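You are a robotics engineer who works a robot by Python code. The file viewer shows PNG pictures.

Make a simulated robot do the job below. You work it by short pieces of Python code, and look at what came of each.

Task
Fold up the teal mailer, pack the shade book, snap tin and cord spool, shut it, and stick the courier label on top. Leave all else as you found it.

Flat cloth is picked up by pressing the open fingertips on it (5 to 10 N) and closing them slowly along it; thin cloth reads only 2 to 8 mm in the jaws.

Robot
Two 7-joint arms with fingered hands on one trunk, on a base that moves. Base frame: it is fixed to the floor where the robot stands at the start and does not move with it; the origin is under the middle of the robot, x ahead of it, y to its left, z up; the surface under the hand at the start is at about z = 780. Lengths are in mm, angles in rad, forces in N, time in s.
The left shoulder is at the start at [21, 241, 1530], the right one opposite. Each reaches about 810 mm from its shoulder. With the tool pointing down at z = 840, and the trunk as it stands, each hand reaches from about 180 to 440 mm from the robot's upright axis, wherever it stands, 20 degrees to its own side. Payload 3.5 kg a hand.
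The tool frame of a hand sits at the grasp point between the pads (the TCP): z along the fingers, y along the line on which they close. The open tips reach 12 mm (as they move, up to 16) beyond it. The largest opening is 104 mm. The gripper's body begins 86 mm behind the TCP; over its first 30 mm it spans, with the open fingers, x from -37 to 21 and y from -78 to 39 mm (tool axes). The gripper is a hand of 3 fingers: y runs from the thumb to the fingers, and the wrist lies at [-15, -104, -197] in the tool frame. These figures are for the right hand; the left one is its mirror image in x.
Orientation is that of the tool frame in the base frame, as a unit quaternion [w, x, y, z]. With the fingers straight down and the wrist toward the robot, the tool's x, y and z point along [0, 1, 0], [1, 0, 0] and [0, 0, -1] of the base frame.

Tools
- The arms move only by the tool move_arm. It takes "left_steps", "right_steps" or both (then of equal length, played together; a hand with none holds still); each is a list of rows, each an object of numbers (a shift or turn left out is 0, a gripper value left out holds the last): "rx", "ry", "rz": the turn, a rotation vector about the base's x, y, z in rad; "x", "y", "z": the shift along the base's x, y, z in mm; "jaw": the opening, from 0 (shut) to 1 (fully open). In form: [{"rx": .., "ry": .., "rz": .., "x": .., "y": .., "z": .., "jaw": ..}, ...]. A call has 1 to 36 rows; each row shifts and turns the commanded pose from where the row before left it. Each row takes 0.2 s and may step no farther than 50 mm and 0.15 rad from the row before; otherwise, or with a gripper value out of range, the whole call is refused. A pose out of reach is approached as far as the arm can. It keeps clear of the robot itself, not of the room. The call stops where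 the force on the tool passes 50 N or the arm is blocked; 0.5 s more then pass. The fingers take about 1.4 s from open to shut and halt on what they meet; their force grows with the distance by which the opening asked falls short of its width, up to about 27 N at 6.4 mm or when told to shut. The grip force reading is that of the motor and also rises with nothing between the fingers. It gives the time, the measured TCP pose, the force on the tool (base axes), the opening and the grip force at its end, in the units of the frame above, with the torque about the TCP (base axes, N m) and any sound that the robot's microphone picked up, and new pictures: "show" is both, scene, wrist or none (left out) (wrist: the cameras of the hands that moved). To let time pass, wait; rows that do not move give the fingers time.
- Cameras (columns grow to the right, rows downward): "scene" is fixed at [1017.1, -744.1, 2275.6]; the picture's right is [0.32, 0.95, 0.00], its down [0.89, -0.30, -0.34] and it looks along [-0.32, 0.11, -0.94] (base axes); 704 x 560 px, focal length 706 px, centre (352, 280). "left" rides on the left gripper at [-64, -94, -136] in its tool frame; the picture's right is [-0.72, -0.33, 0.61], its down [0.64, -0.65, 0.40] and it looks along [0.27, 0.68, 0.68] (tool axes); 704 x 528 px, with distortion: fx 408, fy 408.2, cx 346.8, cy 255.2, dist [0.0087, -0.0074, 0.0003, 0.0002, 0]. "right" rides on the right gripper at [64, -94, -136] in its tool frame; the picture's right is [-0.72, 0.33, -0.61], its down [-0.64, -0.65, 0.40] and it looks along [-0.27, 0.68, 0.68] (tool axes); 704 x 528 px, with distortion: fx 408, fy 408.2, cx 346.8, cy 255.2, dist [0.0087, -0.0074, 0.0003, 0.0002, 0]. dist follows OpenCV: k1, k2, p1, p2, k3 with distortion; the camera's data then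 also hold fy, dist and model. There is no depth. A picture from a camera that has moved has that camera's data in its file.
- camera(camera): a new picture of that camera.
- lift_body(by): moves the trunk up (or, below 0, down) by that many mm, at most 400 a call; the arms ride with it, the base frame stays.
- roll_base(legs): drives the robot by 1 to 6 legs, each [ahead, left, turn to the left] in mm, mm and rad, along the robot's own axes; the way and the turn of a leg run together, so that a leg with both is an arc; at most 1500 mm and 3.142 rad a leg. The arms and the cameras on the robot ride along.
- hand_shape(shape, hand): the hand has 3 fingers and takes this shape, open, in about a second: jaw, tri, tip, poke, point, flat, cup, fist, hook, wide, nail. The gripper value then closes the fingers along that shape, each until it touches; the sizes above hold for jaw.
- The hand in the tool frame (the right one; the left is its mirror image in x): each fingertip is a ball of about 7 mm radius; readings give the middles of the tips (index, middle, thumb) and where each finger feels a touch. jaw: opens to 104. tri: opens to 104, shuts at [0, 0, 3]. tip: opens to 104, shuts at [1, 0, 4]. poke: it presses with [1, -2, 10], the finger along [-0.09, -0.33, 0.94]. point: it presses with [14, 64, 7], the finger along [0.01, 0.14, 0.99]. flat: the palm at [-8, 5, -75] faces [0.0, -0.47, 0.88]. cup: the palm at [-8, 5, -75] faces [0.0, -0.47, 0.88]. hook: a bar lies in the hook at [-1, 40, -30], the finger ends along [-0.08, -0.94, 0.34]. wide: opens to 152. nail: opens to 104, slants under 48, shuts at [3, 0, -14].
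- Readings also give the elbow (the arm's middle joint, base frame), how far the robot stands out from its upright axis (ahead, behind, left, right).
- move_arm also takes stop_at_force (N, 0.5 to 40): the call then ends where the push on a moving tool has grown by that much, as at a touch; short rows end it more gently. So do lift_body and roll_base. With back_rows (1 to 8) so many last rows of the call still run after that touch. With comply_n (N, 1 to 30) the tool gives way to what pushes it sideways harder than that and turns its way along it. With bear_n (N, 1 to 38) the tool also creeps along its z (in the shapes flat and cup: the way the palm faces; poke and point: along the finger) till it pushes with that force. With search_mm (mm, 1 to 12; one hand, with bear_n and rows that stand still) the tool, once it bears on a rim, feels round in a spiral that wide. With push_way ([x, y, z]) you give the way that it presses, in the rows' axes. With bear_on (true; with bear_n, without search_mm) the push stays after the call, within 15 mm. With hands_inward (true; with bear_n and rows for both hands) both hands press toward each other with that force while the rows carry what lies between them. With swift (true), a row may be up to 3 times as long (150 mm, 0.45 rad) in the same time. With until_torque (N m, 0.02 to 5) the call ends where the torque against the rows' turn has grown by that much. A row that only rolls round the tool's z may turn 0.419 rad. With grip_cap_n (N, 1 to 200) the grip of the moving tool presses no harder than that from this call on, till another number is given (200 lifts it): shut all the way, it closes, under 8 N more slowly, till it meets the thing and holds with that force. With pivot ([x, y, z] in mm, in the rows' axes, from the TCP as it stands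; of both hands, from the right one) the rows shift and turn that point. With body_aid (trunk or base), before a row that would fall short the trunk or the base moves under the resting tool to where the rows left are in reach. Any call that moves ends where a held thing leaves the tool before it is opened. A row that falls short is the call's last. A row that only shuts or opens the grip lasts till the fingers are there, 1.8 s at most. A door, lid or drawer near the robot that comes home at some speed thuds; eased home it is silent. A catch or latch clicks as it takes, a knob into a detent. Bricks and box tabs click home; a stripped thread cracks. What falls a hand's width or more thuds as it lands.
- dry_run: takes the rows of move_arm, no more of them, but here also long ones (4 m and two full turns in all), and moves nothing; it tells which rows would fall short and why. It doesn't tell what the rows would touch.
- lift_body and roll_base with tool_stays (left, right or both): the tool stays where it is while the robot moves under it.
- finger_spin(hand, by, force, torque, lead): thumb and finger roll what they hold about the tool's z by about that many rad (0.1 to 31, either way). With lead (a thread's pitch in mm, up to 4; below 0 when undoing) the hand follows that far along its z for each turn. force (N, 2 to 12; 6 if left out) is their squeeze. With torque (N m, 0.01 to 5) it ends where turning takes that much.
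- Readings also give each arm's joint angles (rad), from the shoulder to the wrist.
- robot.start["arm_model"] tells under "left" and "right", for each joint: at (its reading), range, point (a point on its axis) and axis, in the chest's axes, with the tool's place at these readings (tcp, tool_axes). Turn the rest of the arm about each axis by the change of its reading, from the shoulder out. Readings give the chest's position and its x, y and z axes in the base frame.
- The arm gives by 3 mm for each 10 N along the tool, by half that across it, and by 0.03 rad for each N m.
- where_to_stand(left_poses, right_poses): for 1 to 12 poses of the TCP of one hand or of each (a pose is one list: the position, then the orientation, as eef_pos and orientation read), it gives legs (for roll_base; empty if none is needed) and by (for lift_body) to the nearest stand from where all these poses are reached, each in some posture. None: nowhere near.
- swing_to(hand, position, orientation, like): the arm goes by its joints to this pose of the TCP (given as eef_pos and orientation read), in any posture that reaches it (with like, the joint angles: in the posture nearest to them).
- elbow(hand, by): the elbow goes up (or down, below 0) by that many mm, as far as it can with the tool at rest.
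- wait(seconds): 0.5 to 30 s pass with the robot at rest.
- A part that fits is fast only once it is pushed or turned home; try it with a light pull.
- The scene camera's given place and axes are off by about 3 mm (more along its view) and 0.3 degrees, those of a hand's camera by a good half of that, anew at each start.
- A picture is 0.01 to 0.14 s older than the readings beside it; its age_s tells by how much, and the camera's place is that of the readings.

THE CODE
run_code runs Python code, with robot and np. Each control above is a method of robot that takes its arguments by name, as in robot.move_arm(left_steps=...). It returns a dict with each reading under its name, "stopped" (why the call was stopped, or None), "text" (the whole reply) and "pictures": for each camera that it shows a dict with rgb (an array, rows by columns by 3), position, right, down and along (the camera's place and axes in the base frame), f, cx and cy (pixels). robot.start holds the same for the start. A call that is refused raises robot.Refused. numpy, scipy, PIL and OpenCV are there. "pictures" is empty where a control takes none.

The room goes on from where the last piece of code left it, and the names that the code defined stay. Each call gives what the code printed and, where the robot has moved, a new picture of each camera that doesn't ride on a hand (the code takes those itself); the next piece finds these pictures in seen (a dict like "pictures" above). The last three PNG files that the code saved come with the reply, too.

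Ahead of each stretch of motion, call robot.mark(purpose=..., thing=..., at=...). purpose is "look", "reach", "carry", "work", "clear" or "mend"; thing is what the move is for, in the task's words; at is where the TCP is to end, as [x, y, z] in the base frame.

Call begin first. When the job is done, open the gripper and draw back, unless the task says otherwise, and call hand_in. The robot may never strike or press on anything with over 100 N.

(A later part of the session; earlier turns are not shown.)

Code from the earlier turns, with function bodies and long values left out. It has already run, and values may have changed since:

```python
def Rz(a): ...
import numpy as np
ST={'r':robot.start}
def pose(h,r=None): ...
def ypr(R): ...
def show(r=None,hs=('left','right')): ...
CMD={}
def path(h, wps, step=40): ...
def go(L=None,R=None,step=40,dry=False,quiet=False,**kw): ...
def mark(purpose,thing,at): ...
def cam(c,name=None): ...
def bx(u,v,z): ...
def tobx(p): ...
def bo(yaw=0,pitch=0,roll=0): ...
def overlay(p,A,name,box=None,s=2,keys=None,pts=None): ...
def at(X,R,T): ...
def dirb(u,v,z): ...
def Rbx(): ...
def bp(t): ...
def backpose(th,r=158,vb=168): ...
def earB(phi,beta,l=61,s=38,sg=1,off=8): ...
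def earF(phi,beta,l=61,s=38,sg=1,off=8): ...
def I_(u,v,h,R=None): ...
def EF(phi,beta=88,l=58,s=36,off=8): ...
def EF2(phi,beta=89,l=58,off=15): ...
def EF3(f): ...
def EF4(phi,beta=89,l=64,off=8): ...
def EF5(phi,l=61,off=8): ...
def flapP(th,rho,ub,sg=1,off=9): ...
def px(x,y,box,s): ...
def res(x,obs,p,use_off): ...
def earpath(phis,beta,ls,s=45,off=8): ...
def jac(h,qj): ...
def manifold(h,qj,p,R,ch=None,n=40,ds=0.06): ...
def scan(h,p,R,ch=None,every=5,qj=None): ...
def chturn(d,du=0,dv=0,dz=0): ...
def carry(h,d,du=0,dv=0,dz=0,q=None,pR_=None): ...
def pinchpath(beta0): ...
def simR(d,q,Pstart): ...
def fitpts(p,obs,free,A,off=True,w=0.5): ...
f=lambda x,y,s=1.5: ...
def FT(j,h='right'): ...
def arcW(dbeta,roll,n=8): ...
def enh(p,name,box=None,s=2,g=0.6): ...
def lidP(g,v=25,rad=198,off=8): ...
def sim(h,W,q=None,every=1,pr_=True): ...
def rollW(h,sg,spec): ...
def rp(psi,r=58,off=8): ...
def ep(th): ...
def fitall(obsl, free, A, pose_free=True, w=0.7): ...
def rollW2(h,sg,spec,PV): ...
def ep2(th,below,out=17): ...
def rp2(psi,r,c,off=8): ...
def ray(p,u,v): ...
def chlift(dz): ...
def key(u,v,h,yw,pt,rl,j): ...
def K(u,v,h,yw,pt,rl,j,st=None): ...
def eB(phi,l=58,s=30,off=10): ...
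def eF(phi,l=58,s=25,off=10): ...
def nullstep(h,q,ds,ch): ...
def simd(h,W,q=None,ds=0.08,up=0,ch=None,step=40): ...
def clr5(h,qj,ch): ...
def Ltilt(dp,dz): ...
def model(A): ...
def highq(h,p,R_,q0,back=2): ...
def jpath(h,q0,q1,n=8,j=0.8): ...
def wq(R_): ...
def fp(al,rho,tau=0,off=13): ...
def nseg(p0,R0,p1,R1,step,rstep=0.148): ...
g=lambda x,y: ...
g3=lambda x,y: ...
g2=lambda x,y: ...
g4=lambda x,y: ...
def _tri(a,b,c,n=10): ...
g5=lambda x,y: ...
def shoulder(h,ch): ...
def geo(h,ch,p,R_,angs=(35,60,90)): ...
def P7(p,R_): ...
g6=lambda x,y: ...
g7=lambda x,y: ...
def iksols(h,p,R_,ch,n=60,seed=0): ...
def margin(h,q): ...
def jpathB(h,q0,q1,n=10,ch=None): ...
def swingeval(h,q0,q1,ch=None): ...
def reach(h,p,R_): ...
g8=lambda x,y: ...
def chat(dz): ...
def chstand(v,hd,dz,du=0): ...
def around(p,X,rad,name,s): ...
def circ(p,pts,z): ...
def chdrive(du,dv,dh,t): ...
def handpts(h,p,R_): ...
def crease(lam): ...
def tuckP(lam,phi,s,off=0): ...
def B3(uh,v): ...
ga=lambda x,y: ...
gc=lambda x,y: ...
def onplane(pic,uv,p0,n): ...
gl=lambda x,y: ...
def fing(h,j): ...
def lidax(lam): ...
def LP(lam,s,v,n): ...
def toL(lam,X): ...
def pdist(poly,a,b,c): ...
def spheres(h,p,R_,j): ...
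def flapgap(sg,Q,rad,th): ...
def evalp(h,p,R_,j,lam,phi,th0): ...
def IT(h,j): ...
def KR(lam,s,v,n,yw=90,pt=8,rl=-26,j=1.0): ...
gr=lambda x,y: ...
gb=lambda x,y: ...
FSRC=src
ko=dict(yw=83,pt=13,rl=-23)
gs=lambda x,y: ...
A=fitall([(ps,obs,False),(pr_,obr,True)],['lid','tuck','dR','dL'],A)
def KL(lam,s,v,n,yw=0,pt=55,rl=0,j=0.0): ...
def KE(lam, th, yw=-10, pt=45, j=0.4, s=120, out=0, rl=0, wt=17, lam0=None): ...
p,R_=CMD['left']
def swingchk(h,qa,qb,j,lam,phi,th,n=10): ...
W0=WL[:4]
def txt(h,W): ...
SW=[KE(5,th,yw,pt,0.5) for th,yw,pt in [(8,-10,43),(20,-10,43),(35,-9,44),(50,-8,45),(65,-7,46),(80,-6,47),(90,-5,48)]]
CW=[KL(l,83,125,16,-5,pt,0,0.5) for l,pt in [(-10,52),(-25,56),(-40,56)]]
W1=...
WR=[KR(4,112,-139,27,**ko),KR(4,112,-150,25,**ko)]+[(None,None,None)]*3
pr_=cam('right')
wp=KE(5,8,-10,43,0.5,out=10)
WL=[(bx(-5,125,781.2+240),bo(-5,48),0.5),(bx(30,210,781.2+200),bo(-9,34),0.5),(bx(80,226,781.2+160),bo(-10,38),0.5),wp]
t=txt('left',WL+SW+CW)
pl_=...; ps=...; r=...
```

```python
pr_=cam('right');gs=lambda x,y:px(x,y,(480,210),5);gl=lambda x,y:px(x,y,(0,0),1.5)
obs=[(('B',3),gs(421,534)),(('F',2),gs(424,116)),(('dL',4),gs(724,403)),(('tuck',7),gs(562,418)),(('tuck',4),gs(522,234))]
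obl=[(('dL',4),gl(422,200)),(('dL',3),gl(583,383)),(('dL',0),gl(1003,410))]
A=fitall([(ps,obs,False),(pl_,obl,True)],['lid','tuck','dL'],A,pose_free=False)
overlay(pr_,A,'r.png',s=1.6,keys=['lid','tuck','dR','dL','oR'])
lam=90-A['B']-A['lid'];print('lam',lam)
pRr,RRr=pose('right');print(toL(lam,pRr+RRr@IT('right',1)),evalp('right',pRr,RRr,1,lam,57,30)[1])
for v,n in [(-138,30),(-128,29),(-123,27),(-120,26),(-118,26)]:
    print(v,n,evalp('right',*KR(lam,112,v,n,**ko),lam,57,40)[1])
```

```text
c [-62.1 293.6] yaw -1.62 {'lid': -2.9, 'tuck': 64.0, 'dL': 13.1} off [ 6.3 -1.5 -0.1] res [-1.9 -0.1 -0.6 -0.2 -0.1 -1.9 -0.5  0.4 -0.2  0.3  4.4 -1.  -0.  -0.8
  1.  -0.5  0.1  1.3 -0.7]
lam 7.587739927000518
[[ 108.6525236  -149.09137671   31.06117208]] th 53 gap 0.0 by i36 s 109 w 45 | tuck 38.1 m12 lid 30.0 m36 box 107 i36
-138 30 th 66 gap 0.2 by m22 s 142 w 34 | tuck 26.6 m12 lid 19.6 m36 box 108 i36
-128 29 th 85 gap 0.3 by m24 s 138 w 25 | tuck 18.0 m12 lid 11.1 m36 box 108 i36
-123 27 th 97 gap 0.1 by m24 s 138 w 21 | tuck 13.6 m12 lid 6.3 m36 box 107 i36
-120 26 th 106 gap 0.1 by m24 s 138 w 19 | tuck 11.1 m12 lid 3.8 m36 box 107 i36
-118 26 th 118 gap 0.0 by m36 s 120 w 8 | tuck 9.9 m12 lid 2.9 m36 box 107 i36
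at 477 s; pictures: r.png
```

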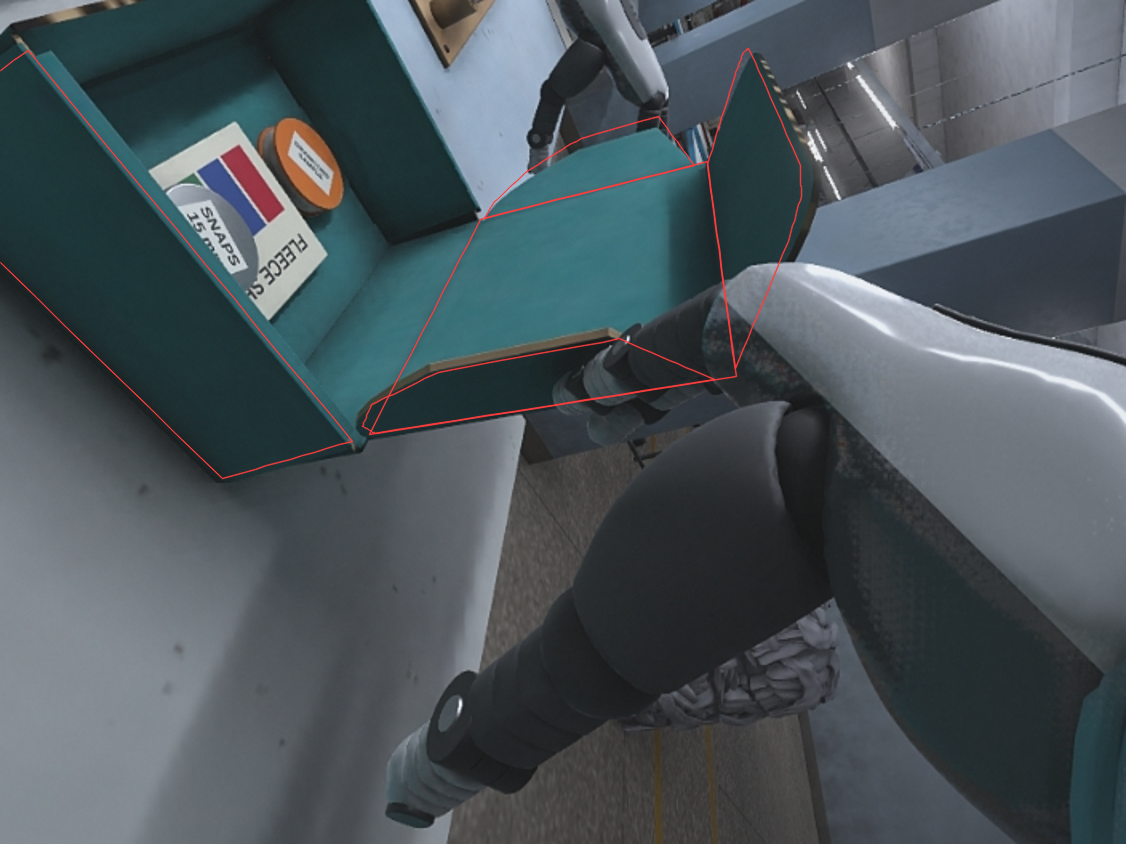

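```python
A.update(lid=-1.8,tuck=56,dL=7.5);lam=6.5;DL=dirb(3,-1,0)
def sh(w,d): return (w[0]+d,)+tuple(w[1:])
WL=[sh(KE(lam,th,yw,43,0.5,out=o),DL) for th,yw,o in [(7.5,-10,1),(8,-10,-1),(11,-10,-2.5),(17,-10,-4),(26,-10,-3.5),(37,-9,-3)]]
WR=[KR(lam,112,v,n,yw=83,pt=pt,rl=-23) for v,n,pt in [(-144,27,14),(-134,24,16),(-124,21,18),(-120.5,21,18)]]+[(None,None,None)]*2
for w in WR[:4]: print(evalp('right',*w,lam,57,40)[1])
print(len(path('left',WL)),len(path('right',WR)))
d=go(L=WL,R=WR,dry=True)
if 'every row is in reach' in d['text'] and 'short' not in d['text']:
    mark('work','teal mailer: dust flaps',KE(lam,90,-5,48,0.5)[0])
    r=go(L=WL,R=WR,stop_at_force=16)
    ps=cam('scene');pl_=cam('left');pr_=cam('right');A.update(dL=37,dR=80)
    overlay(ps,A,'s.png',(400,210,660,340),4,keys=['lid','tuck','dR','dL','F','B']);overlay(pl_,A,'l.png',s=1.5,keys=['lid','tuck','dR','dL','oL']);overlay(pr_,A,'r.png',s=1.6,keys=['lid','tuck','dR','dL','oR'])
```

```text
th 56 gap 0.4 by i36 s 112 w 39 | tuck 31.8 m12 lid 23.6 m36 box 108 i36
th 68 gap 0.1 by i36 s 112 w 29 | tuck 23.6 m12 lid 13.2 m36 box 107 i36
th 90 gap 0.2 by m24 s 138 w 16 | tuck 15.6 m12 lid 2.9 m36 box 106 i36
th 130 gap 0.0 by m36 s 120 w 0 | tuck 12.7 m12 lid 0.0 m36 box 106 i36
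6 6
left pred clr [547, 547, 547, 543, 537, 527] maxerr 0 elbow [-441.  515. 1068.] q [ 0.41  0.54 -0.38  1.14 -0.74  0.18  1.34] sh-wr 520
right pred clr [80, 73, 66, 66, 66, 66] maxerr 0 elbow [-261. -214. 1175.] q [ 1.13  0.47 -1.38  1.21  1.85 -0.48 -1.3 ] sh-wr 510
6 rows; every row is in reach
left fingertips at the last pose, as now bent (base frame): [[782.0, -117.0, 934.0], [789.0, -102.0, 934.0], [741.0, -89.0, 888.0]]
right fingertips at the last pose, as now bent (base frame): [[652.0, -385.0, 971.0], [667.0, -391.0, 977.0], [621.0, -495.0, 940.0]]
t 480.1 stopped: None {}
L [ 32.3 476.8 914. ] ypr [-10.9  43.4  -0.3] F [-0.8  3.7  0.2] w 52.2 gf 0.1 jaw el [-443.  515. 1068.] clr 529
   tips [[58.7, 467.0, 934.0], [61.5, 482.9, 933.7], [10.4, 481.7, 888.7]] q [0.42, 0.54, -0.37, 1.12, -0.72, 0.2, 1.32]
R [ 16.5 112.  956.2] ypr [ 81.   18.2 -23.1] F [ 0.8 -3.9 -1.3] w 102.3 gf 0.0 jaw el [-264. -209. 1170.] clr 63
   tips [[14.1, 169.4, 969.0], [30.2, 169.4, 974.6], [15.8, 54.9, 937.0]] q [1.11, 0.46, -1.36, 1.2, 1.85, -0.48, -1.31]
   extra {'left_touch': [[-16.5, 30.8, -72.9], None, None], 'right_touch': [[10.7, 64.8, 6.9], [-9.8, 74.1, -10.6], None], "left joints allow a turn about the tool's z of": [1.396, -3.84], "right joints allow a turn about the tool's z of": [0.175, -1.222], 'stops so far': 1}
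at 480 s; pictures: scene, s.png, l.png, r.png
```

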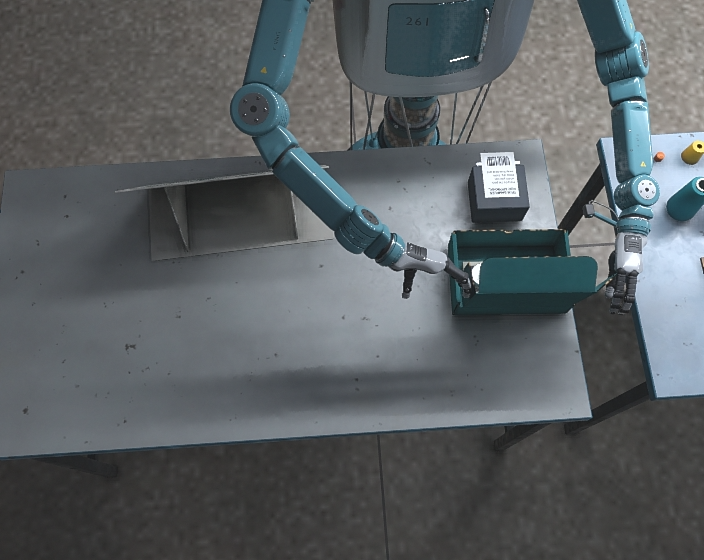

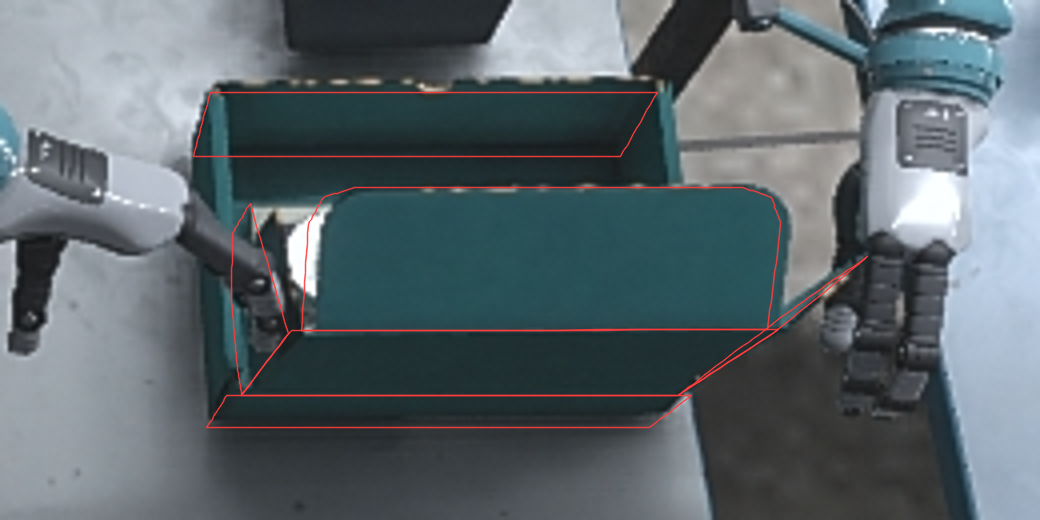

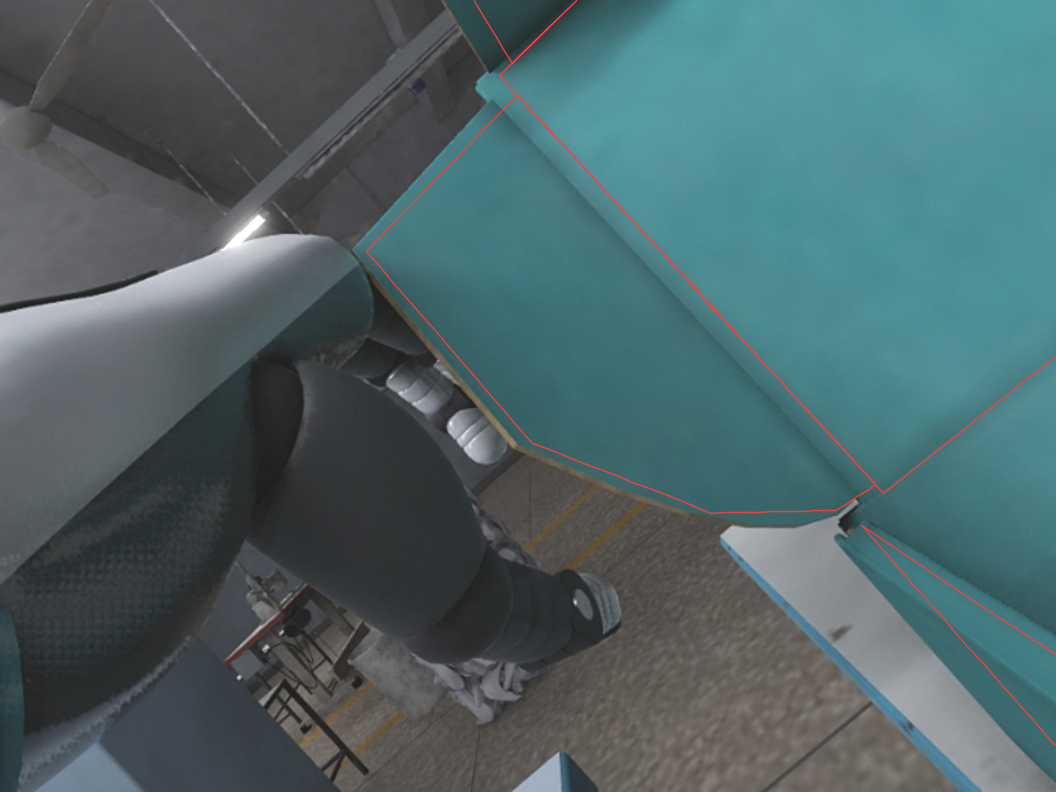

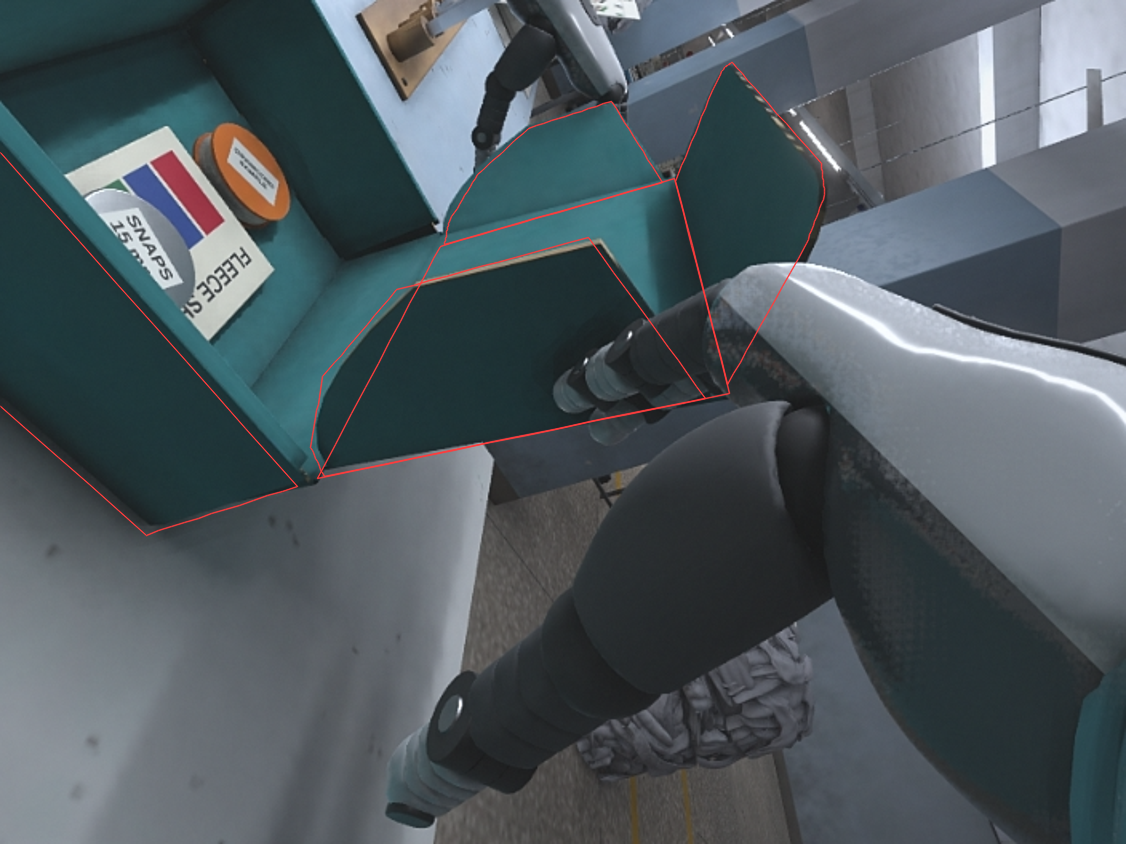

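```python
show()
gs=lambda x,y:px(x,y,(400,210),4)
obs=[(('B',0),gs(209,420)),(('B',3),gs(655,416)),(('F',1),gs(217,83)),(('F',2),gs(665,81)),(('dL',4),gs(868,256)),(('tuck',0),gs(317,332)),(('tuck',7),gs(781,328)),(('tuck',4),gs(754,186))]
obr=[(('oR',1),gr(146,527)),(('dR',4),gr(600,242)),(('dR',3),gr(415,286)),(('lid',2),gr(676,180)),(('dL',4),gr(612,101)),(('tuck',4),gr(739,64))]
obl=[(('dL',4),gl(355,248)),(('dL',3),gl(515,446)),(('dL',0),gl(857,500)),(('dL',5),gl(492,101))]
A=fitall([(ps,obs,False),(pr_,obr,True),(pl_,obl,True)],['B','lid','tuck','dR','dL'],A)
print('lam',90-A['B']-A['lid'])
pRr,RRr=pose('right');pLl,RLl=pose('left');lam=90-A['B']-A['lid']
print([toL(lam,pRr+RRr@np.array(t)).round(1) for t in ST['r']['right_touch'] if t],toL(lam,pLl+RLl@np.array(ST['r']['left_touch'][0])).round(1))
print([(tobx(model(A)['lid'][i])-[0,0,781.2]).round(1) for i in range(4)])
```

```text
t 480.1 stopped: None {}
L [ 32.3 476.8 914. ] ypr [-10.9  43.4  -0.3] F [-0.8  3.7  0.2] w 52.2 gf 0.1 jaw el [-443.  515. 1068.] clr 529
   tips [[58.7, 467.0, 934.0], [61.5, 482.9, 933.7], [10.4, 481.7, 888.7]] q [0.42, 0.54, -0.37, 1.12, -0.72, 0.2, 1.32]
R [ 16.5 112.  956.2] ypr [ 81.   18.2 -23.1] F [ 0.8 -3.9 -1.3] w 102.3 gf 0.0 jaw el [-264. -209. 1170.] clr 63
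   tips [[14.1, 169.4, 969.0], [30.2, 169.4, 974.6], [15.8, 54.9, 937.0]] q [1.11, 0.46, -1.36, 1.2, 1.85, -0.48, -1.31]
   extra {'left_touch': [[-16.5, 30.8, -72.9], None, None], 'right_touch': [[10.7, 64.8, 6.9], [-9.8, 74.1, -10.6], None], "left joints allow a turn about the tool's z of": [1.396, -3.84], "right joints allow a turn about the tool's z of": [0.175, -1.222], 'stops so far': 1}
c [-67.3 298. ] yaw -1.17 {'B': 81.7, 'lid': 1.3, 'tuck': 54.8, 'dR': 82.7, 'dL': 40.5} off [ 2.3 -1.9  1.5 -0.1  0.4  2. ] res [ 1.5 -0.1  0.5 -0.  -0.2  0.5 -0.7  0.1  0.6 -1.7 -1.2  0.6 -0.9  0.6
 -0.2  1.   1.6 -1.3  1.   1.  -0.6 -0.4 -1.  -1.   0.5  0.2  0.   0.2
 -1.  -0.5  1.  -0.1  0.3  1.4 -2.9  0.3  0.2  0.1  0.4 -1.9  2.6  1.3]
lam 7.049285482137391
[array([[ 105.1, -119.2,   19.2]]), array([[ 132.3, -117.3,   10.9]])] [[126.7 169.6  37.2]]
[array([  92.1, -115. ,   76.2]), array([ 111.6, -115. ,  234. ]), array([111.6, 115. , 234. ]), array([ 92.1, 115. ,  76.2])]
at 480 s; pictures: none, as the robot has not moved
```

```python
A['B']=84.6
A=fitall([(ps,obs,False),(pr_,obr,True),(pl_,obl,True)],['F','lid','tuck','dR','dL'],A)
lam=90-A['B']-A['lid'];print('lam',lam)
HB=(tobx(model(A)['lid'][0])-[0,0,781.2])[[0,2]];print(HB)
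print([toL(lam,pRr+RRr@np.array(t)).round(1) for t in ST['r']['right_touch'] if t],toL(lam,pLl+RLl@np.array(ST['r']['left_touch'][0])).round(1))
print(evalp('right',pRr,RRr,1,lam,55,40)[1]);print(evalp('left',pLl,RLl,.5,lam,55,10)[1])
enh(pr_,'r.png',box=(0,150,330,400),s=3,g=0.7);overlay(ps,A,'s.png',(400,210,660,340),4,keys=['lid','tuck','dR','dL','F','B'])
```

```text
c [-65.5 298.2] yaw -1.36 {'F': 83.4, 'lid': -2.3, 'tuck': 55.2, 'dR': 79.9, 'dL': 40.8} off [ 2.  -1.4  1.   0.4  0.6  1.3] res [ 1.5  0.4  0.6  0.9 -0.1  0.1 -0.6  0.   0.7 -2.  -1.3  0.2 -0.9  0.7
 -0.1  1.   1.4 -1.   0.7  1.4 -0.3 -0.1 -0.8 -1.9  0.4  0.  -0.1  0.3
 -1.4 -0.6  0.9  0.3  0.4  0.9 -2.9  0.2 -0.1 -0.1  1.3 -1.2  3.   2. ]
lam 7.734113800534052
[88.24634013 76.65827127]
[array([[ 104.6, -119.1,   22.7]]), array([[ 131.9, -117.2,   14.8]])] [[125.9 169.6  41.9]]
th 82 gap 0.2 by i36 s 108 w 22 | tuck 20.5 m12 lid 5.3 m36 box 103 i36
th 47 gap 0.8 by i0 s 127 w 77 | tuck 71.2 i7 lid 47.4 i19 box 57 t36
at 480 s; pictures: r.png, s.png
```

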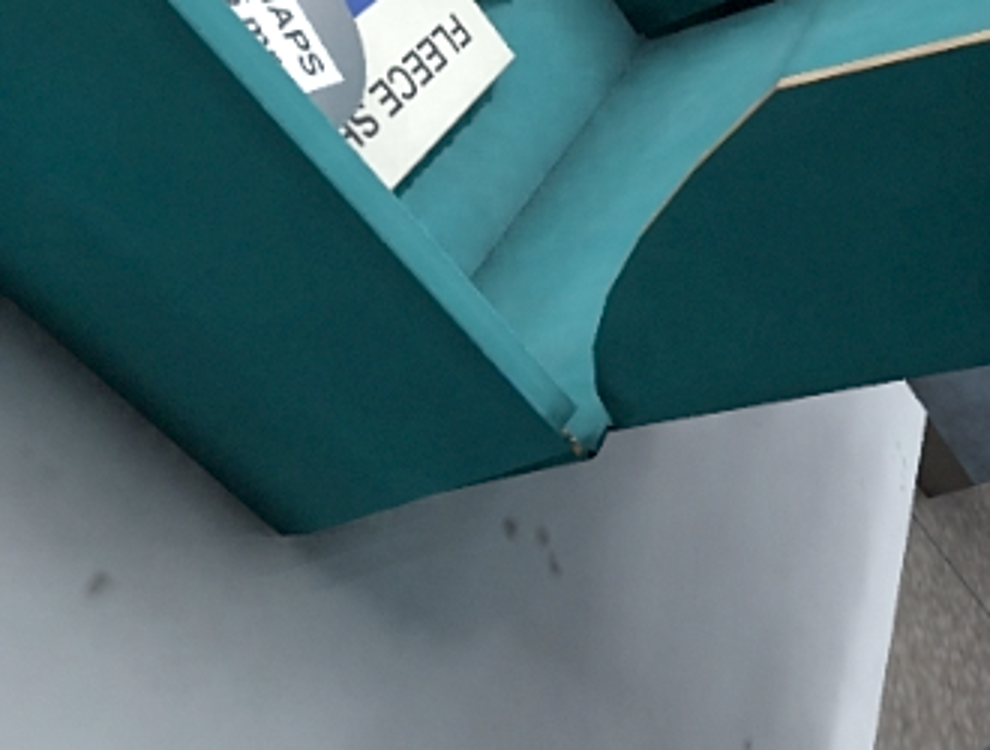

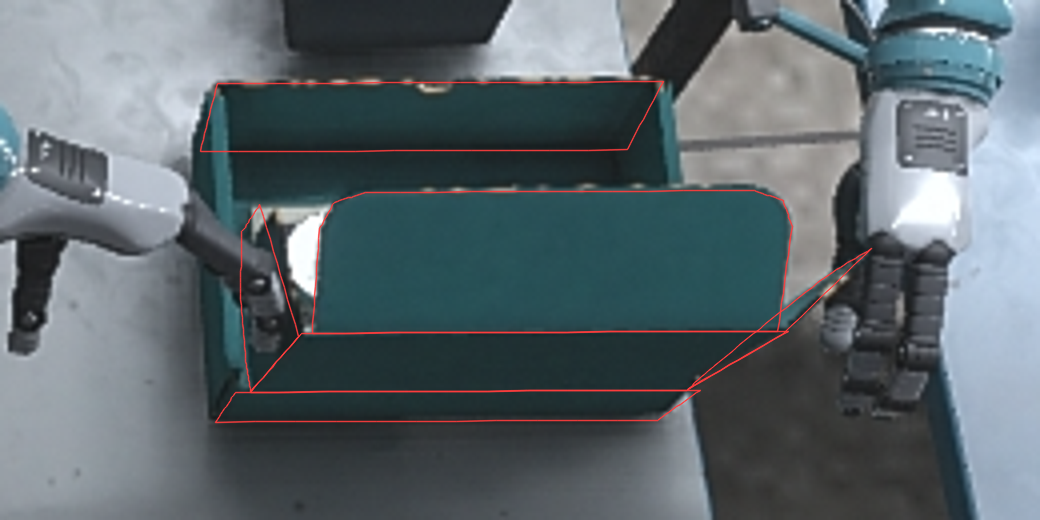

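```python
src=FSRC.replace('I0=np.array([[12,27,-80],[8,24,-33]','I0=np.array([[9,27,-80],[6.5,27,-33]').replace('I1=np.array([[12,27,-80],[7.5,46,-36],[6.5,53,-14],[6,58.5,3]])','I1=np.array([[9,29,-80],[6,49,-36],[5,54,-14],[4.5,59.5,4]])').replace('[7,16,-10],[6.3,6.5,3.5]','[6,18,-10],[5.5,7,4]').replace("('i',I0,I1,[10,9,8,7])","('i',I0,I1,[9,8.5,8,7])")
assert src!=FSRC;exec(src);FSRC=src
print(evalp('left',pLl,RLl,.5,lam,55,10)[1],IT('left',.5))
CC=np.array([-8,30.8,-72.9]);print('centre now',toL(lam,pLl+RLl@CC),'cmd-meas',CMD['left'][0]-pLl)
def oL(yw,pt,tw): return bo(yw,pt,0)@Rz(np.radians(tw))
def KC(lam,th,yw,pt,tw,s=124,dv=0,w=70):
    t=np.radians(th);R_=oL(yw,pt,tw);return (at(LP(lam,s,115+w*np.cos(t)+1.5*np.sin(t)+9+dv,w*np.sin(t)-1.5*np.cos(t)-1),R_,CC),R_,0.5)
WL=[KC(lam,th,yw,pt,tw,s,dv) for th,yw,pt,tw,s,dv in [(50,-8,43,3,125.5,-1),(62,-7,43,7,125,-1),(74,-5,43,11,124.5,-1),(84,-4,43,15,124,-1),(91,-3,43,18,124,-2),(92,-3,43,18,124,-4.5)]]
th0=40
for w in WL:
    th0,t=evalp('left',*w,lam,55,th0);print(toL(lam,w[0]+w[1]@IT('left',.5)).round(1)[0],t)
w=WL[-1];X,rad,nm=spheres('left',*w);Q=toL(lam,X)
print([(Q[i].round(1).tolist(),round(Q[i,1]-rad[i],1)) for i in (0,6,12,24,36)]);print('thumb',[(Q[i].round().tolist(),round(Q[i,1]-rad[i])) for i in (74,86,98,110)])
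print(txt('left',WL))
```

```text
th 43 gap 0.8 by i0 s 128 w 79 | tuck 71.7 i9 lid 48.8 i20 box 57 t36 [-5.   33.25  4.  ]
centre now [[126.01746496 178.01566208  40.5484937 ]] cmd-meas [-1.00789495 -0.72586346  0.05037345]
[ 78.8 164.4  -9.4] th 53 gap 0.9 by i1 s 126 w 77 | tuck 68.4 i11 lid 40.5 i24 box 54 t36
[ 78.5 153.2  -1.1] th 64 gap 0.5 by i1 s 126 w 76 | tuck 63.4 i12 lid 29.5 i32 box 48 t36
[ 78.1 141.4   4.4] th 76 gap 1.1 by i1 s 125 w 75 | tuck 57.1 m12 lid 18.3 i36 box 42 t36
[ 77.8 130.2   6.9] th 85 gap 0.1 by i2 s 123 w 70 | tuck 49.7 m12 lid 8.2 i36 box 38 t36
[ 77.9 121.5   7.4] th 109 gap 0.1 by i36 s 78 w 5 | tuck 44.4 m12 lid 1.3 i36 box 35 t36
[ 77.9 117.8   7.4] th 170 gap -0.6 by i36 s 78 w -1 | tuck 42.8 m12 lid -0.6 i36 box 33 t36
[([126.2, 118.8, 76.4], np.float64(109.8)), ([115.8, 117.6, 55.5], np.float64(108.8)), ([105.4, 116.3, 34.7], np.float64(107.8)), ([89.9, 116.9, 18.3], np.float64(108.9)), ([77.9, 117.8, 7.4], np.float64(110.8))]
thumb [([90.0, 147.0, 131.0], 131), ([63.0, 147.0, 88.0], 136), ([45.0, 146.0, 64.0], 137), ([31.0, 146.0, 47.0], 138)]
every row is in reach
at 480 s; pictures: scene
```

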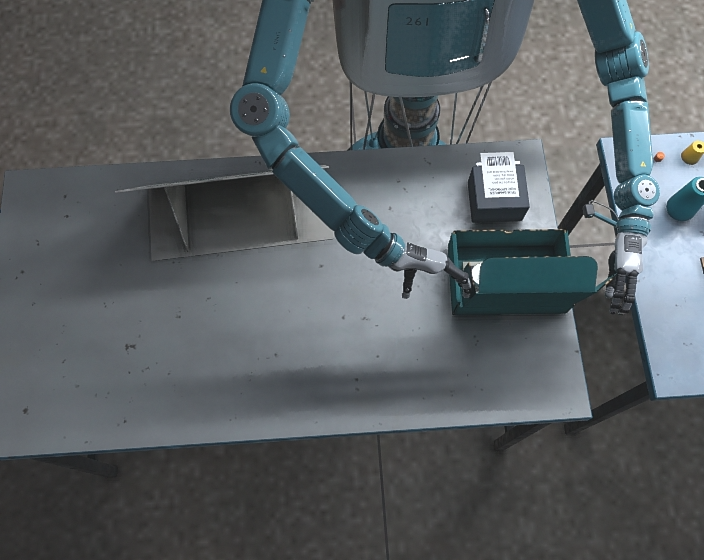

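```python
r=go(L=WL,stop_at_force=12);show(r,('right',))
ps=cam('scene');pl_=cam('left');pr_=cam('right');A.update(dL=95,dR=95)
overlay(ps,A,'s.png',(400,210,660,340),4,keys=['lid','tuck','dR','dL','F','B']);overlay(pl_,A,'l.png',s=1.5,keys=['lid','tuck','dR','dL','oL']);overlay(pr_,A,'r.png',s=1.6,keys=['lid','tuck','dR','dL','oR'])
```

```text
t 483.0 stopped: None {}
L [  6.3 433.6 917.9] ypr [-17.4  42.   11.7] F [0.1 6.7 0.5] w 51.1 gf 0.0 jaw el [-462.  531. 1073.] clr 496
   tips [[28.3, 417.8, 934.1], [35.2, 432.2, 938.9], [-14.0, 446.1, 893.9]] q [0.35, 0.62, -0.51, 1.35, -0.79, 0.06, 1.27]
   extra {'left_touch': [[-12.8, 42.1, -10.1], None, None], 'right_touch': [None, [-9.7, 69.5, -10.6], None], "left joints allow a turn about the tool's z of": [4.712, -1.92], 'stops so far': 1}
t 483.0 stopped: None {}
R [ 17.1 113.  959. ] ypr [ 81.1  18.4 -23.1] F [-0.2 -5.4  0.3] w 99.9 gf 0.1 jaw el [-263. -215. 1174.] clr 62
   tips [[13.8, 166.8, 970.6], [30.3, 166.7, 975.6], [16.6, 56.1, 939.6]] q [1.11, 0.47, -1.36, 1.2, 1.85, -0.48, -1.31]
   extra {'left_touch': [[-12.8, 42.1, -10.1], None, None], 'right_touch': [None, [-9.7, 69.5, -10.6], None], "left joints allow a turn about the tool's z of": [4.712, -1.92], 'stops so far': 1}
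at 483 s; pictures: scene, s.png, l.png, r.png
```

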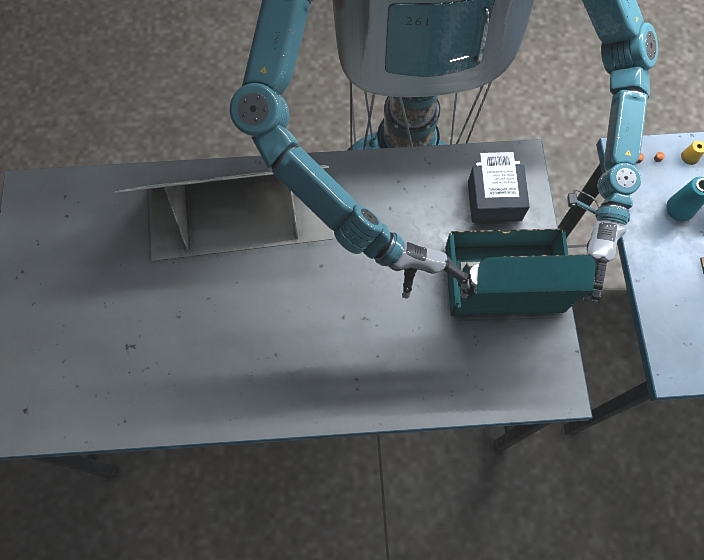

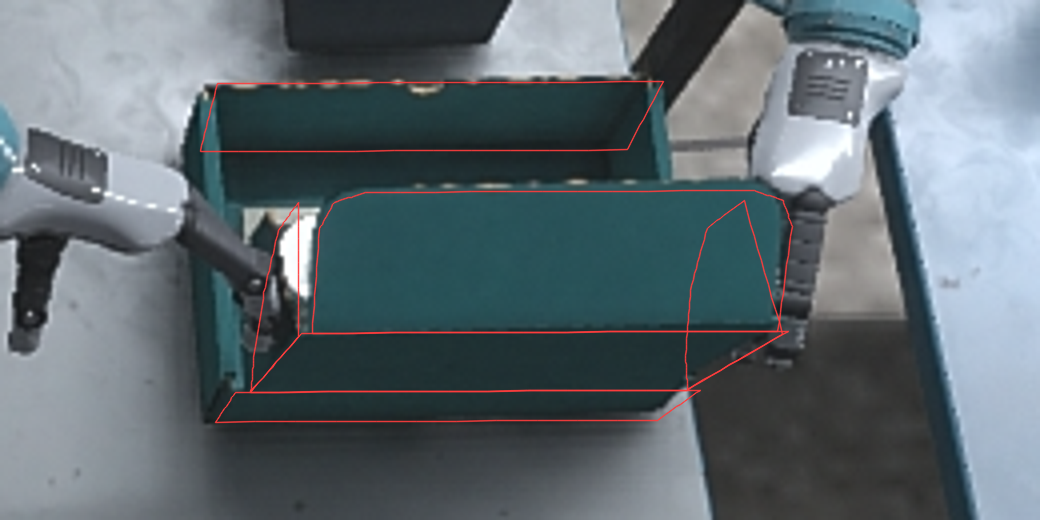

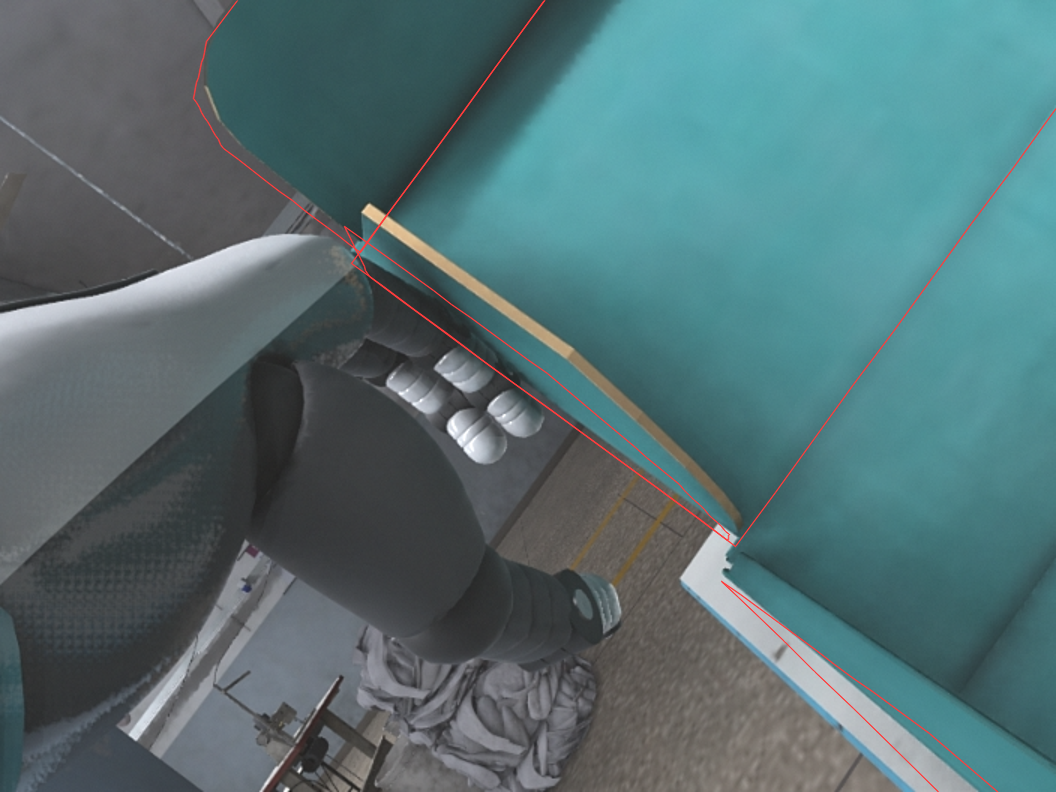

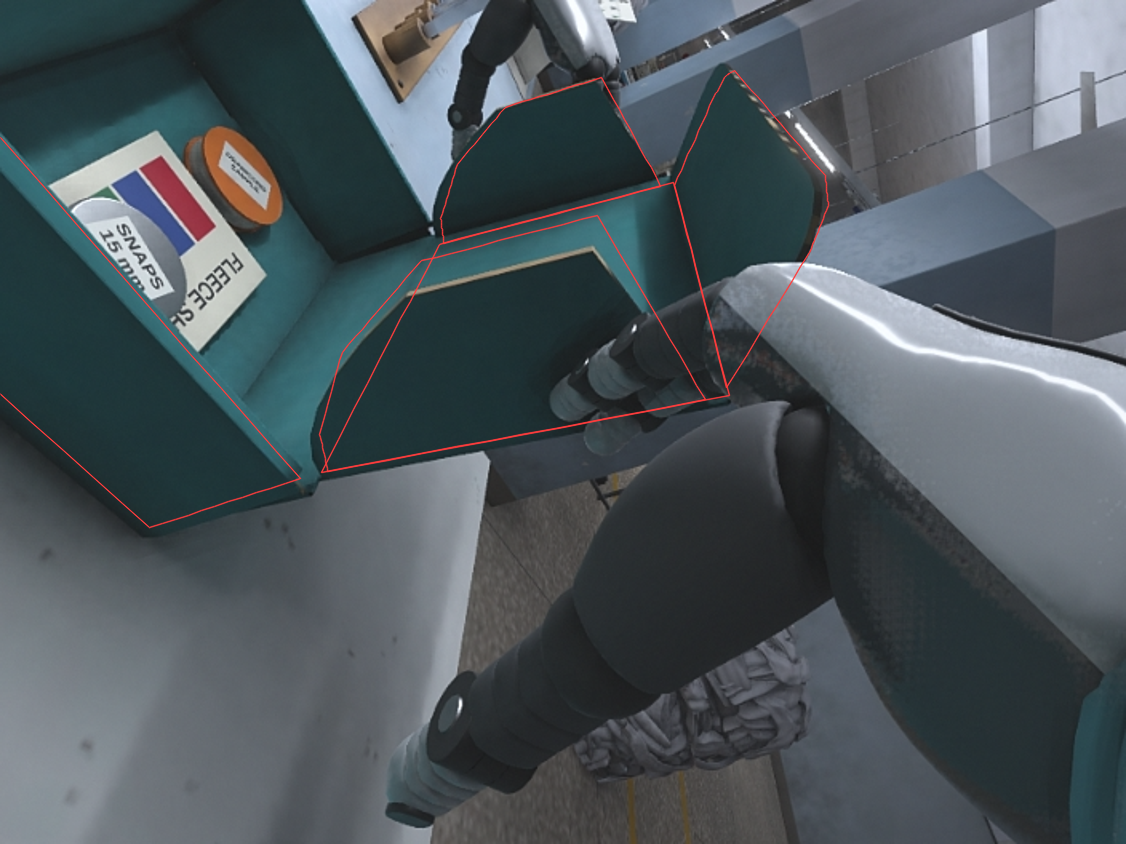

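```python
obs=[(('B',0),gs(205,424)),(('B',3),gs(646,414)),(('F',1),gs(207,86)),(('F',2),gs(655,80)),(('tuck',0),gs(312,331)),(('tuck',7),gs(776,324)),(('tuck',4),gs(750,182))]
obr=[(('oR',1),gr(148,536)),(('dR',4),gr(594,250)),(('dR',3),gr(408,295)),(('lid',2),gr(674,180)),(('dL',4),gr(602,79)),(('dL',3),gr(502,107)),(('tuck',4),gr(731,64)),(('dR',0),gr(325,474))]
obl=[(('dL',4),gl(367,207)),(('dL',3),gl(571,351)),(('dL',0),gl(736,537)),(('lid',2),gl(354,247))]
A=fitall([(ps,obs,False),(pr_,obr,True),(pl_,obl,True)],['lid','tuck','dR','dL'],A)
lam=90-A['B']-A['lid'];print('lam',lam)
pRr,RRr=pose('right');pLl,RLl=pose('left');rr=ST['r']
print(rr['right_fingertips'],rr['left_fingertips'])
print('R touch',[toL(lam,pRr+RRr@np.array(t)).round(1) for t in rr['right_touch'] if t],'tips',toL(lam,pRr+np.array(rr['right_fingertips'])@RRr.T).round(1))
print('L touch',toL(lam,pLl+RLl@np.array(rr['left_touch'][0])).round(1),toL(lam,pLl+np.array(rr['left_fingertips'])@RLl.T).round(1))
print(CMD['right'][0]-pRr,CMD['left'][0]-pLl)
```

```text
c [-65.8 295. ] yaw -0.74 {'lid': -1.9, 'tuck': 56.3, 'dR': 80.0, 'dL': 97.9} off [ 0.4 -0.2  0.1  0.4 -0.2 -1.1] res [ 1.5 -0.1  1.7  0.7  0.6 -0.2 -0.1 -0.4 -1.2  0.3 -0.9  0.3 -1.   0.4
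  0.3 -0.1  0.   0.1 -0.6  0.7 -0.8 -0.8  0.4 -0.4 -0.1 -0.9 -0.7 -0.1
  0.1 -0.   0.5  0.8  1.   0.3 -0.2 -0.7 -0.8 -1.   0.1  0.2 -0.  -0.3
  0.4  3.7]
lam 7.260981626174953
[[6.2, 54.8, 2.2], [-10.8, 56.5, 4.6], [0.0, -60.1, 2.2]] [[-5.1, 30.9, 4.1], [11.4, 33.6, 4.5], [0.8, -33.7, 2.9]]
R touch [array([[ 133.6, -118.4,   14.6]])] tips [[ 110.9 -127.1   21.2]
 [ 118.  -127.1    5.5]
 [  80.8 -237.8   13.1]]
L touch [[ 91.6 113.6  11.7]] [[ 76.2 124.    5.4]
 [ 81.8 138.6  -0.7]
 [ 30.9 151.8  42.6]]
[-0.68258094  0.28350453  0.88763739] [-1.14911505 -3.02113301  0.51018078]
at 483 s; pictures: none, as the robot has not moved
```

```python
DIP=np.array([-10.5,61.5,-11.5]);ITR=np.array([6.2,54.8,2.2])
pC,RC=CMD['right'];Xd=toL(lam,pC+RC@DIP)[0];print('DIP centre',Xd)
def KD(l,yw,pt,rl,dv=0,ds=0,dn=0):
    R_=bo(yw,pt,rl);return (at(LP(l,Xd[0]+ds,Xd[1]+dv,Xd[2]+dn),R_,DIP),R_,1.0)
def flat(l,w):
    a=toL(l,w[0]+w[1]@DIP)[0];b=toL(l,w[0]+w[1]@ITR)[0];d=b-a
    return 90+np.degrees(np.arctan2(d[1],d[2])-np.arcsin(1.2/np.hypot(d[1],d[2]))),d.round(1)
print(ypr(RC),flat(lam,(pC,RC)))
for yw,pt,rl in [(83,18,-23),(76,18,-23),(76,22,-12),(70,18,-12),(70,18,0),(76,18,0),(65,15,-5),(70,22,-5),(83,26,-5)]:
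    W=[KD(-8,(yw+82.4)/2,(pt+18)/2,(rl-23)/2),KD(-22,yw,pt,rl),KD(-40,yw,pt,rl),KD(-58,yw,pt,rl)]
    print((yw,pt,rl),flat(-25,KD(-25,yw,pt,rl)),txt('right',W)[:60]);simd('right',W,ds=0.03)
```

```text
DIP centre [ 132.86054264 -125.91509975   15.02043096]
[ 81.4  18.  -23. ] (np.float64(73.55923674947343), array([-21.5,  -0.8,   7. ]))
(83, 18, -23) (np.float64(82.86216551717004), array([-14.4,  -1. ,  17.4])) every row is in reach
clr,elz,wr_u,err [(58, 1176, -87, 0), (44, 1174, -116, 0), (28, 1166, -133, 0), (11, 1156, -149, 0), (-8, 1144, -161, 0), (-27, 1132, -173, 0)] [ 0.88  0.62 -1.45  1.59  1.2  -0.26 -0.76]
(76, 18, -23) (np.float64(86.76454011668642), array([-14.4,   0.2,  17.4])) every row is in reach
clr,elz,wr_u,err [(61, 1187, -100, 0), (32, 1162, -141, 0), (14, 1146, -158, 0), (-4, 1131, -174, 0), (-21, 1118, -186, 0), (-29, 1105, -198, 0)] [ 0.73  0.61 -1.29  1.68  0.7  -0.37 -0.34]
(76, 22, -12) (np.float64(92.7413266936997), array([-11.1,   2.1,  19.6])) every row is in reach
clr,elz,wr_u,err [(59, 1172, -70, 0), (53, 1170, -87, 0), (34, 1163, -118, 0), (19, 1157, -134, 0), (3, 1150, -151, 0), (-15, 1139, -163, 0), (-34, 1128, -174, 0)] [ 0.86  0.62 -1.45  1.57  1.37 -0.23 -0.72]
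(70, 18, -12) (np.float64(93.79544766609862), array([-11. ,   2.5,  19.6])) every row is in reach
clr,elz,wr_u,err [(65, 1181, -76, 0), (64, 1188, -99, 0), (53, 1181, -119, 0), (38, 1163, -139, 0), (20, 1149, -156, 0), (2, 1135, -173, 0), (-15, 1122, -184, 0), (-26, 1109, -196, 0)] [ 0.75  0.61 -1.31  1.69  0.74 -0.41 -0.13]
(70, 18, 0) (np.float64(96.68842642851662), array([-6.7,  3.7, 21.3])) every row is in reach
clr,elz,wr_u,err [(66, 1179, -70, 0), (66, 1183, -87, 0), (59, 1182, -101, 0), (51, 1178, -115, 0), (36, 1171, -131, 0), (19, 1161, -148, 0), (0, 1150, -160, 0), (-19, 1138, -172, 0)] [ 0.92  0.62 -1.48  1.61  1.21 -0.33 -0.29]
(76, 18, 0) (np.float64(92.03257662215384), array([-6.6,  2. , 21.5])) every row is in reach
clr,elz,wr_u,err [(65, 1176, -65, 0), (64, 1177, -76, 0), (58, 1173, -84, 0), (51, 1169, -93, 0), (37, 1162, -110, 0), (23, 1154, -127, 0), (5, 1144, -138, 0), (-13, 1134, -150, 0)] [ 0.9   0.6  -1.41  1.52  1.59 -0.42 -0.74]
(65, 15, -5) (np.float64(97.23259486278889), array([-8.4,  3.8, 20.6])) every row is in reach
clr,elz,wr_u,err [(70, 1186, -78, 0), (71, 1195, -101, 0), (60, 1185, -121, 0), (48, 1169, -140, 0), (31, 1156, -157, 0), (15, 1142, -173, 0), (-2, 1129, -185, 0), (-15, 1116, -197, 0)] [ 0.8   0.61 -1.34  1.72  0.69 -0.5   0.1 ]
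(70, 22, -5) (np.float64(98.39224269656188), array([-8.8,  4.2, 20.4])) every row is in reach
clr,elz,wr_u,err [(61, 1175, -72, 0), (57, 1176, -91, 0), (47, 1173, -109, 0), (34, 1169, -127, 0), (18, 1159, -143, 0), (0, 1146, -160, 0), (-20, 1133, -172, 0), (-39, 1121, -184, 0)] [ 0.82  0.63 -1.41  1.61  1.11 -0.26 -0.34]
(83, 26, -5) (np.float64(91.78595907238882), array([-8.7,  1.8, 20.8])) every row is in reach
clr,elz,wr_u,err [(56, 1165, -60, 0), (46, 1156, -66, 0), (33, 1145, -72, 0), (19, 1135, -78, 0), (5, 1126, -94, 0), (-9, 1117, -111, 0), (-26, 1107, -123, 0), (-43, 1096, -135, 0)] [ 0.71  0.52 -1.13  1.36  1.92 -0.59 -1.4 ]
at 483 s; pictures: scene
```

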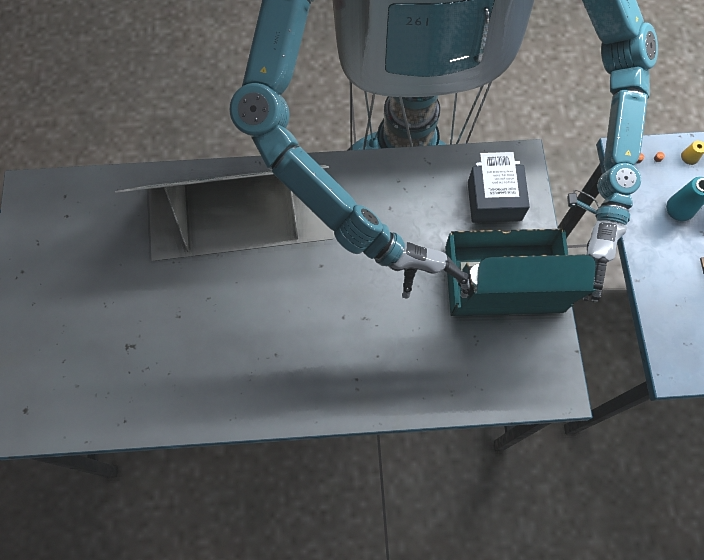

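```python
def carryR(yw,pt,rl,yw2,pt2,rl2,le=-52):
    return [KD(-2,78,17,-18),KD(-12,(yw+78)/2,(pt+17)/2,(rl-18)/2),KD(-22,yw,pt,rl),KD(-32,yw,pt,rl),KD(-42,(yw+yw2)/2,(pt+pt2)/2,(rl+rl2)/2),KD(le,yw2,pt2,rl2)]
for c in [(66,13,-5,72,6,0),(62,10,-5,68,4,0),(68,15,-5,74,8,2)]:
    W=carryR(*c);print(c,flat(-22,W[2]),flat(-32,W[3]),flat(-52,W[5]))
    for up in (0,45): simd('right',W,ds=0.03,up=up)
    print(txt('right',W))
```

```text
(66, 13, -5, 72, 6, 0) (np.float64(95.28734403211905), array([-9.3,  3.1, 20.4])) (np.float64(94.97250920880987), array([-5.6,  3.1, 21.7])) (np.float64(87.36351985484137), array([ 5. ,  0.2, 22.1]))
clr,elz,wr_u,err [(72, 1189, -81, 0), (73, 1195, -96, 0), (70, 1193, -110, 0), (63, 1185, -123, 0), (56, 1175, -135, 0), (38, 1161, -155, 0), (37, 1164, -153, 0), (35, 1164, -148, 0)] [ 1.06  0.57 -1.5   1.63  1.18 -0.62 -0.15]
after raise [-244. -213. 1217.]
clr,elz,wr_u,err [(99, 1247, -81, 0), (100, 1271, -95, 0), (99, 1295, -110, 0), (96, 1309, -123, 0), (92, 1320, -135, 0), (74, 1315, -155, 0), (74, 1312, -153, 0), (74, 1305, -148, 0)] [ 1.7   0.32 -2.45  1.63  2.64  0.07 -0.98]
every row is in reach
(62, 10, -5, 68, 4, 0) (np.float64(96.36366345965003), array([-9.1,  3.5, 20.4])) (np.float64(95.99786600251988), array([-5.4,  3.5, 21.7])) (np.float64(89.33547551959145), array([ 5.2,  0.9, 22. ]))
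clr,elz,wr_u,err [(72, 1189, -81, 0), (75, 1198, -99, 0), (71, 1192, -116, 0), (65, 1181, -131, 0), (59, 1171, -145, 0), (43, 1157, -164, 0), (40, 1158, -163, 0), (35, 1157, -158, 0)] [ 1.03  0.56 -1.45  1.68  1.04 -0.7   0.02]
after raise [-244. -213. 1217.]
clr,elz,wr_u,err [(99, 1247, -81, 0), (103, 1283, -99, 0), (104, 1315, -116, 0), (103, 1333, -131, 0), (102, 1347, -145, 0), (86, 1340, -164, 0), (83, 1334, -163, 0), (81, 1323, -158, 0)] [ 1.77  0.25 -2.53  1.68  2.79  0.15 -0.98]
every row is in reach
(68, 15, -5, 74, 8, 2) (np.float64(95.13249501509688), array([-9.4,  3. , 20.3])) (np.float64(94.82031059415105), array([-5.8,  3. , 21.7])) (np.float64(87.37341902885659), array([ 5.5,  0.2, 21.9]))
clr,elz,wr_u,err [(72, 1189, -81, 0), (70, 1196, -107, 0), (56, 1183, -130, 0), (37, 1169, -150, 0), (38, 1174, -146, 0), (37, 1174, -138, 0)] [ 1.11  0.58 -1.57  1.58  1.38 -0.54 -0.31]
after raise [-244. -213. 1217.]
clr,elz,wr_u,err [(99, 1247, -81, 0), (96, 1281, -107, 0), (85, 1299, -130, 0), (67, 1295, -150, 0), (67, 1291, -146, 0), (67, 1282, -138, 0)] [ 1.61  0.4  -2.33  1.58  2.56 -0.04 -1.  ]
every row is in reach
at 483 s; pictures: scene
```

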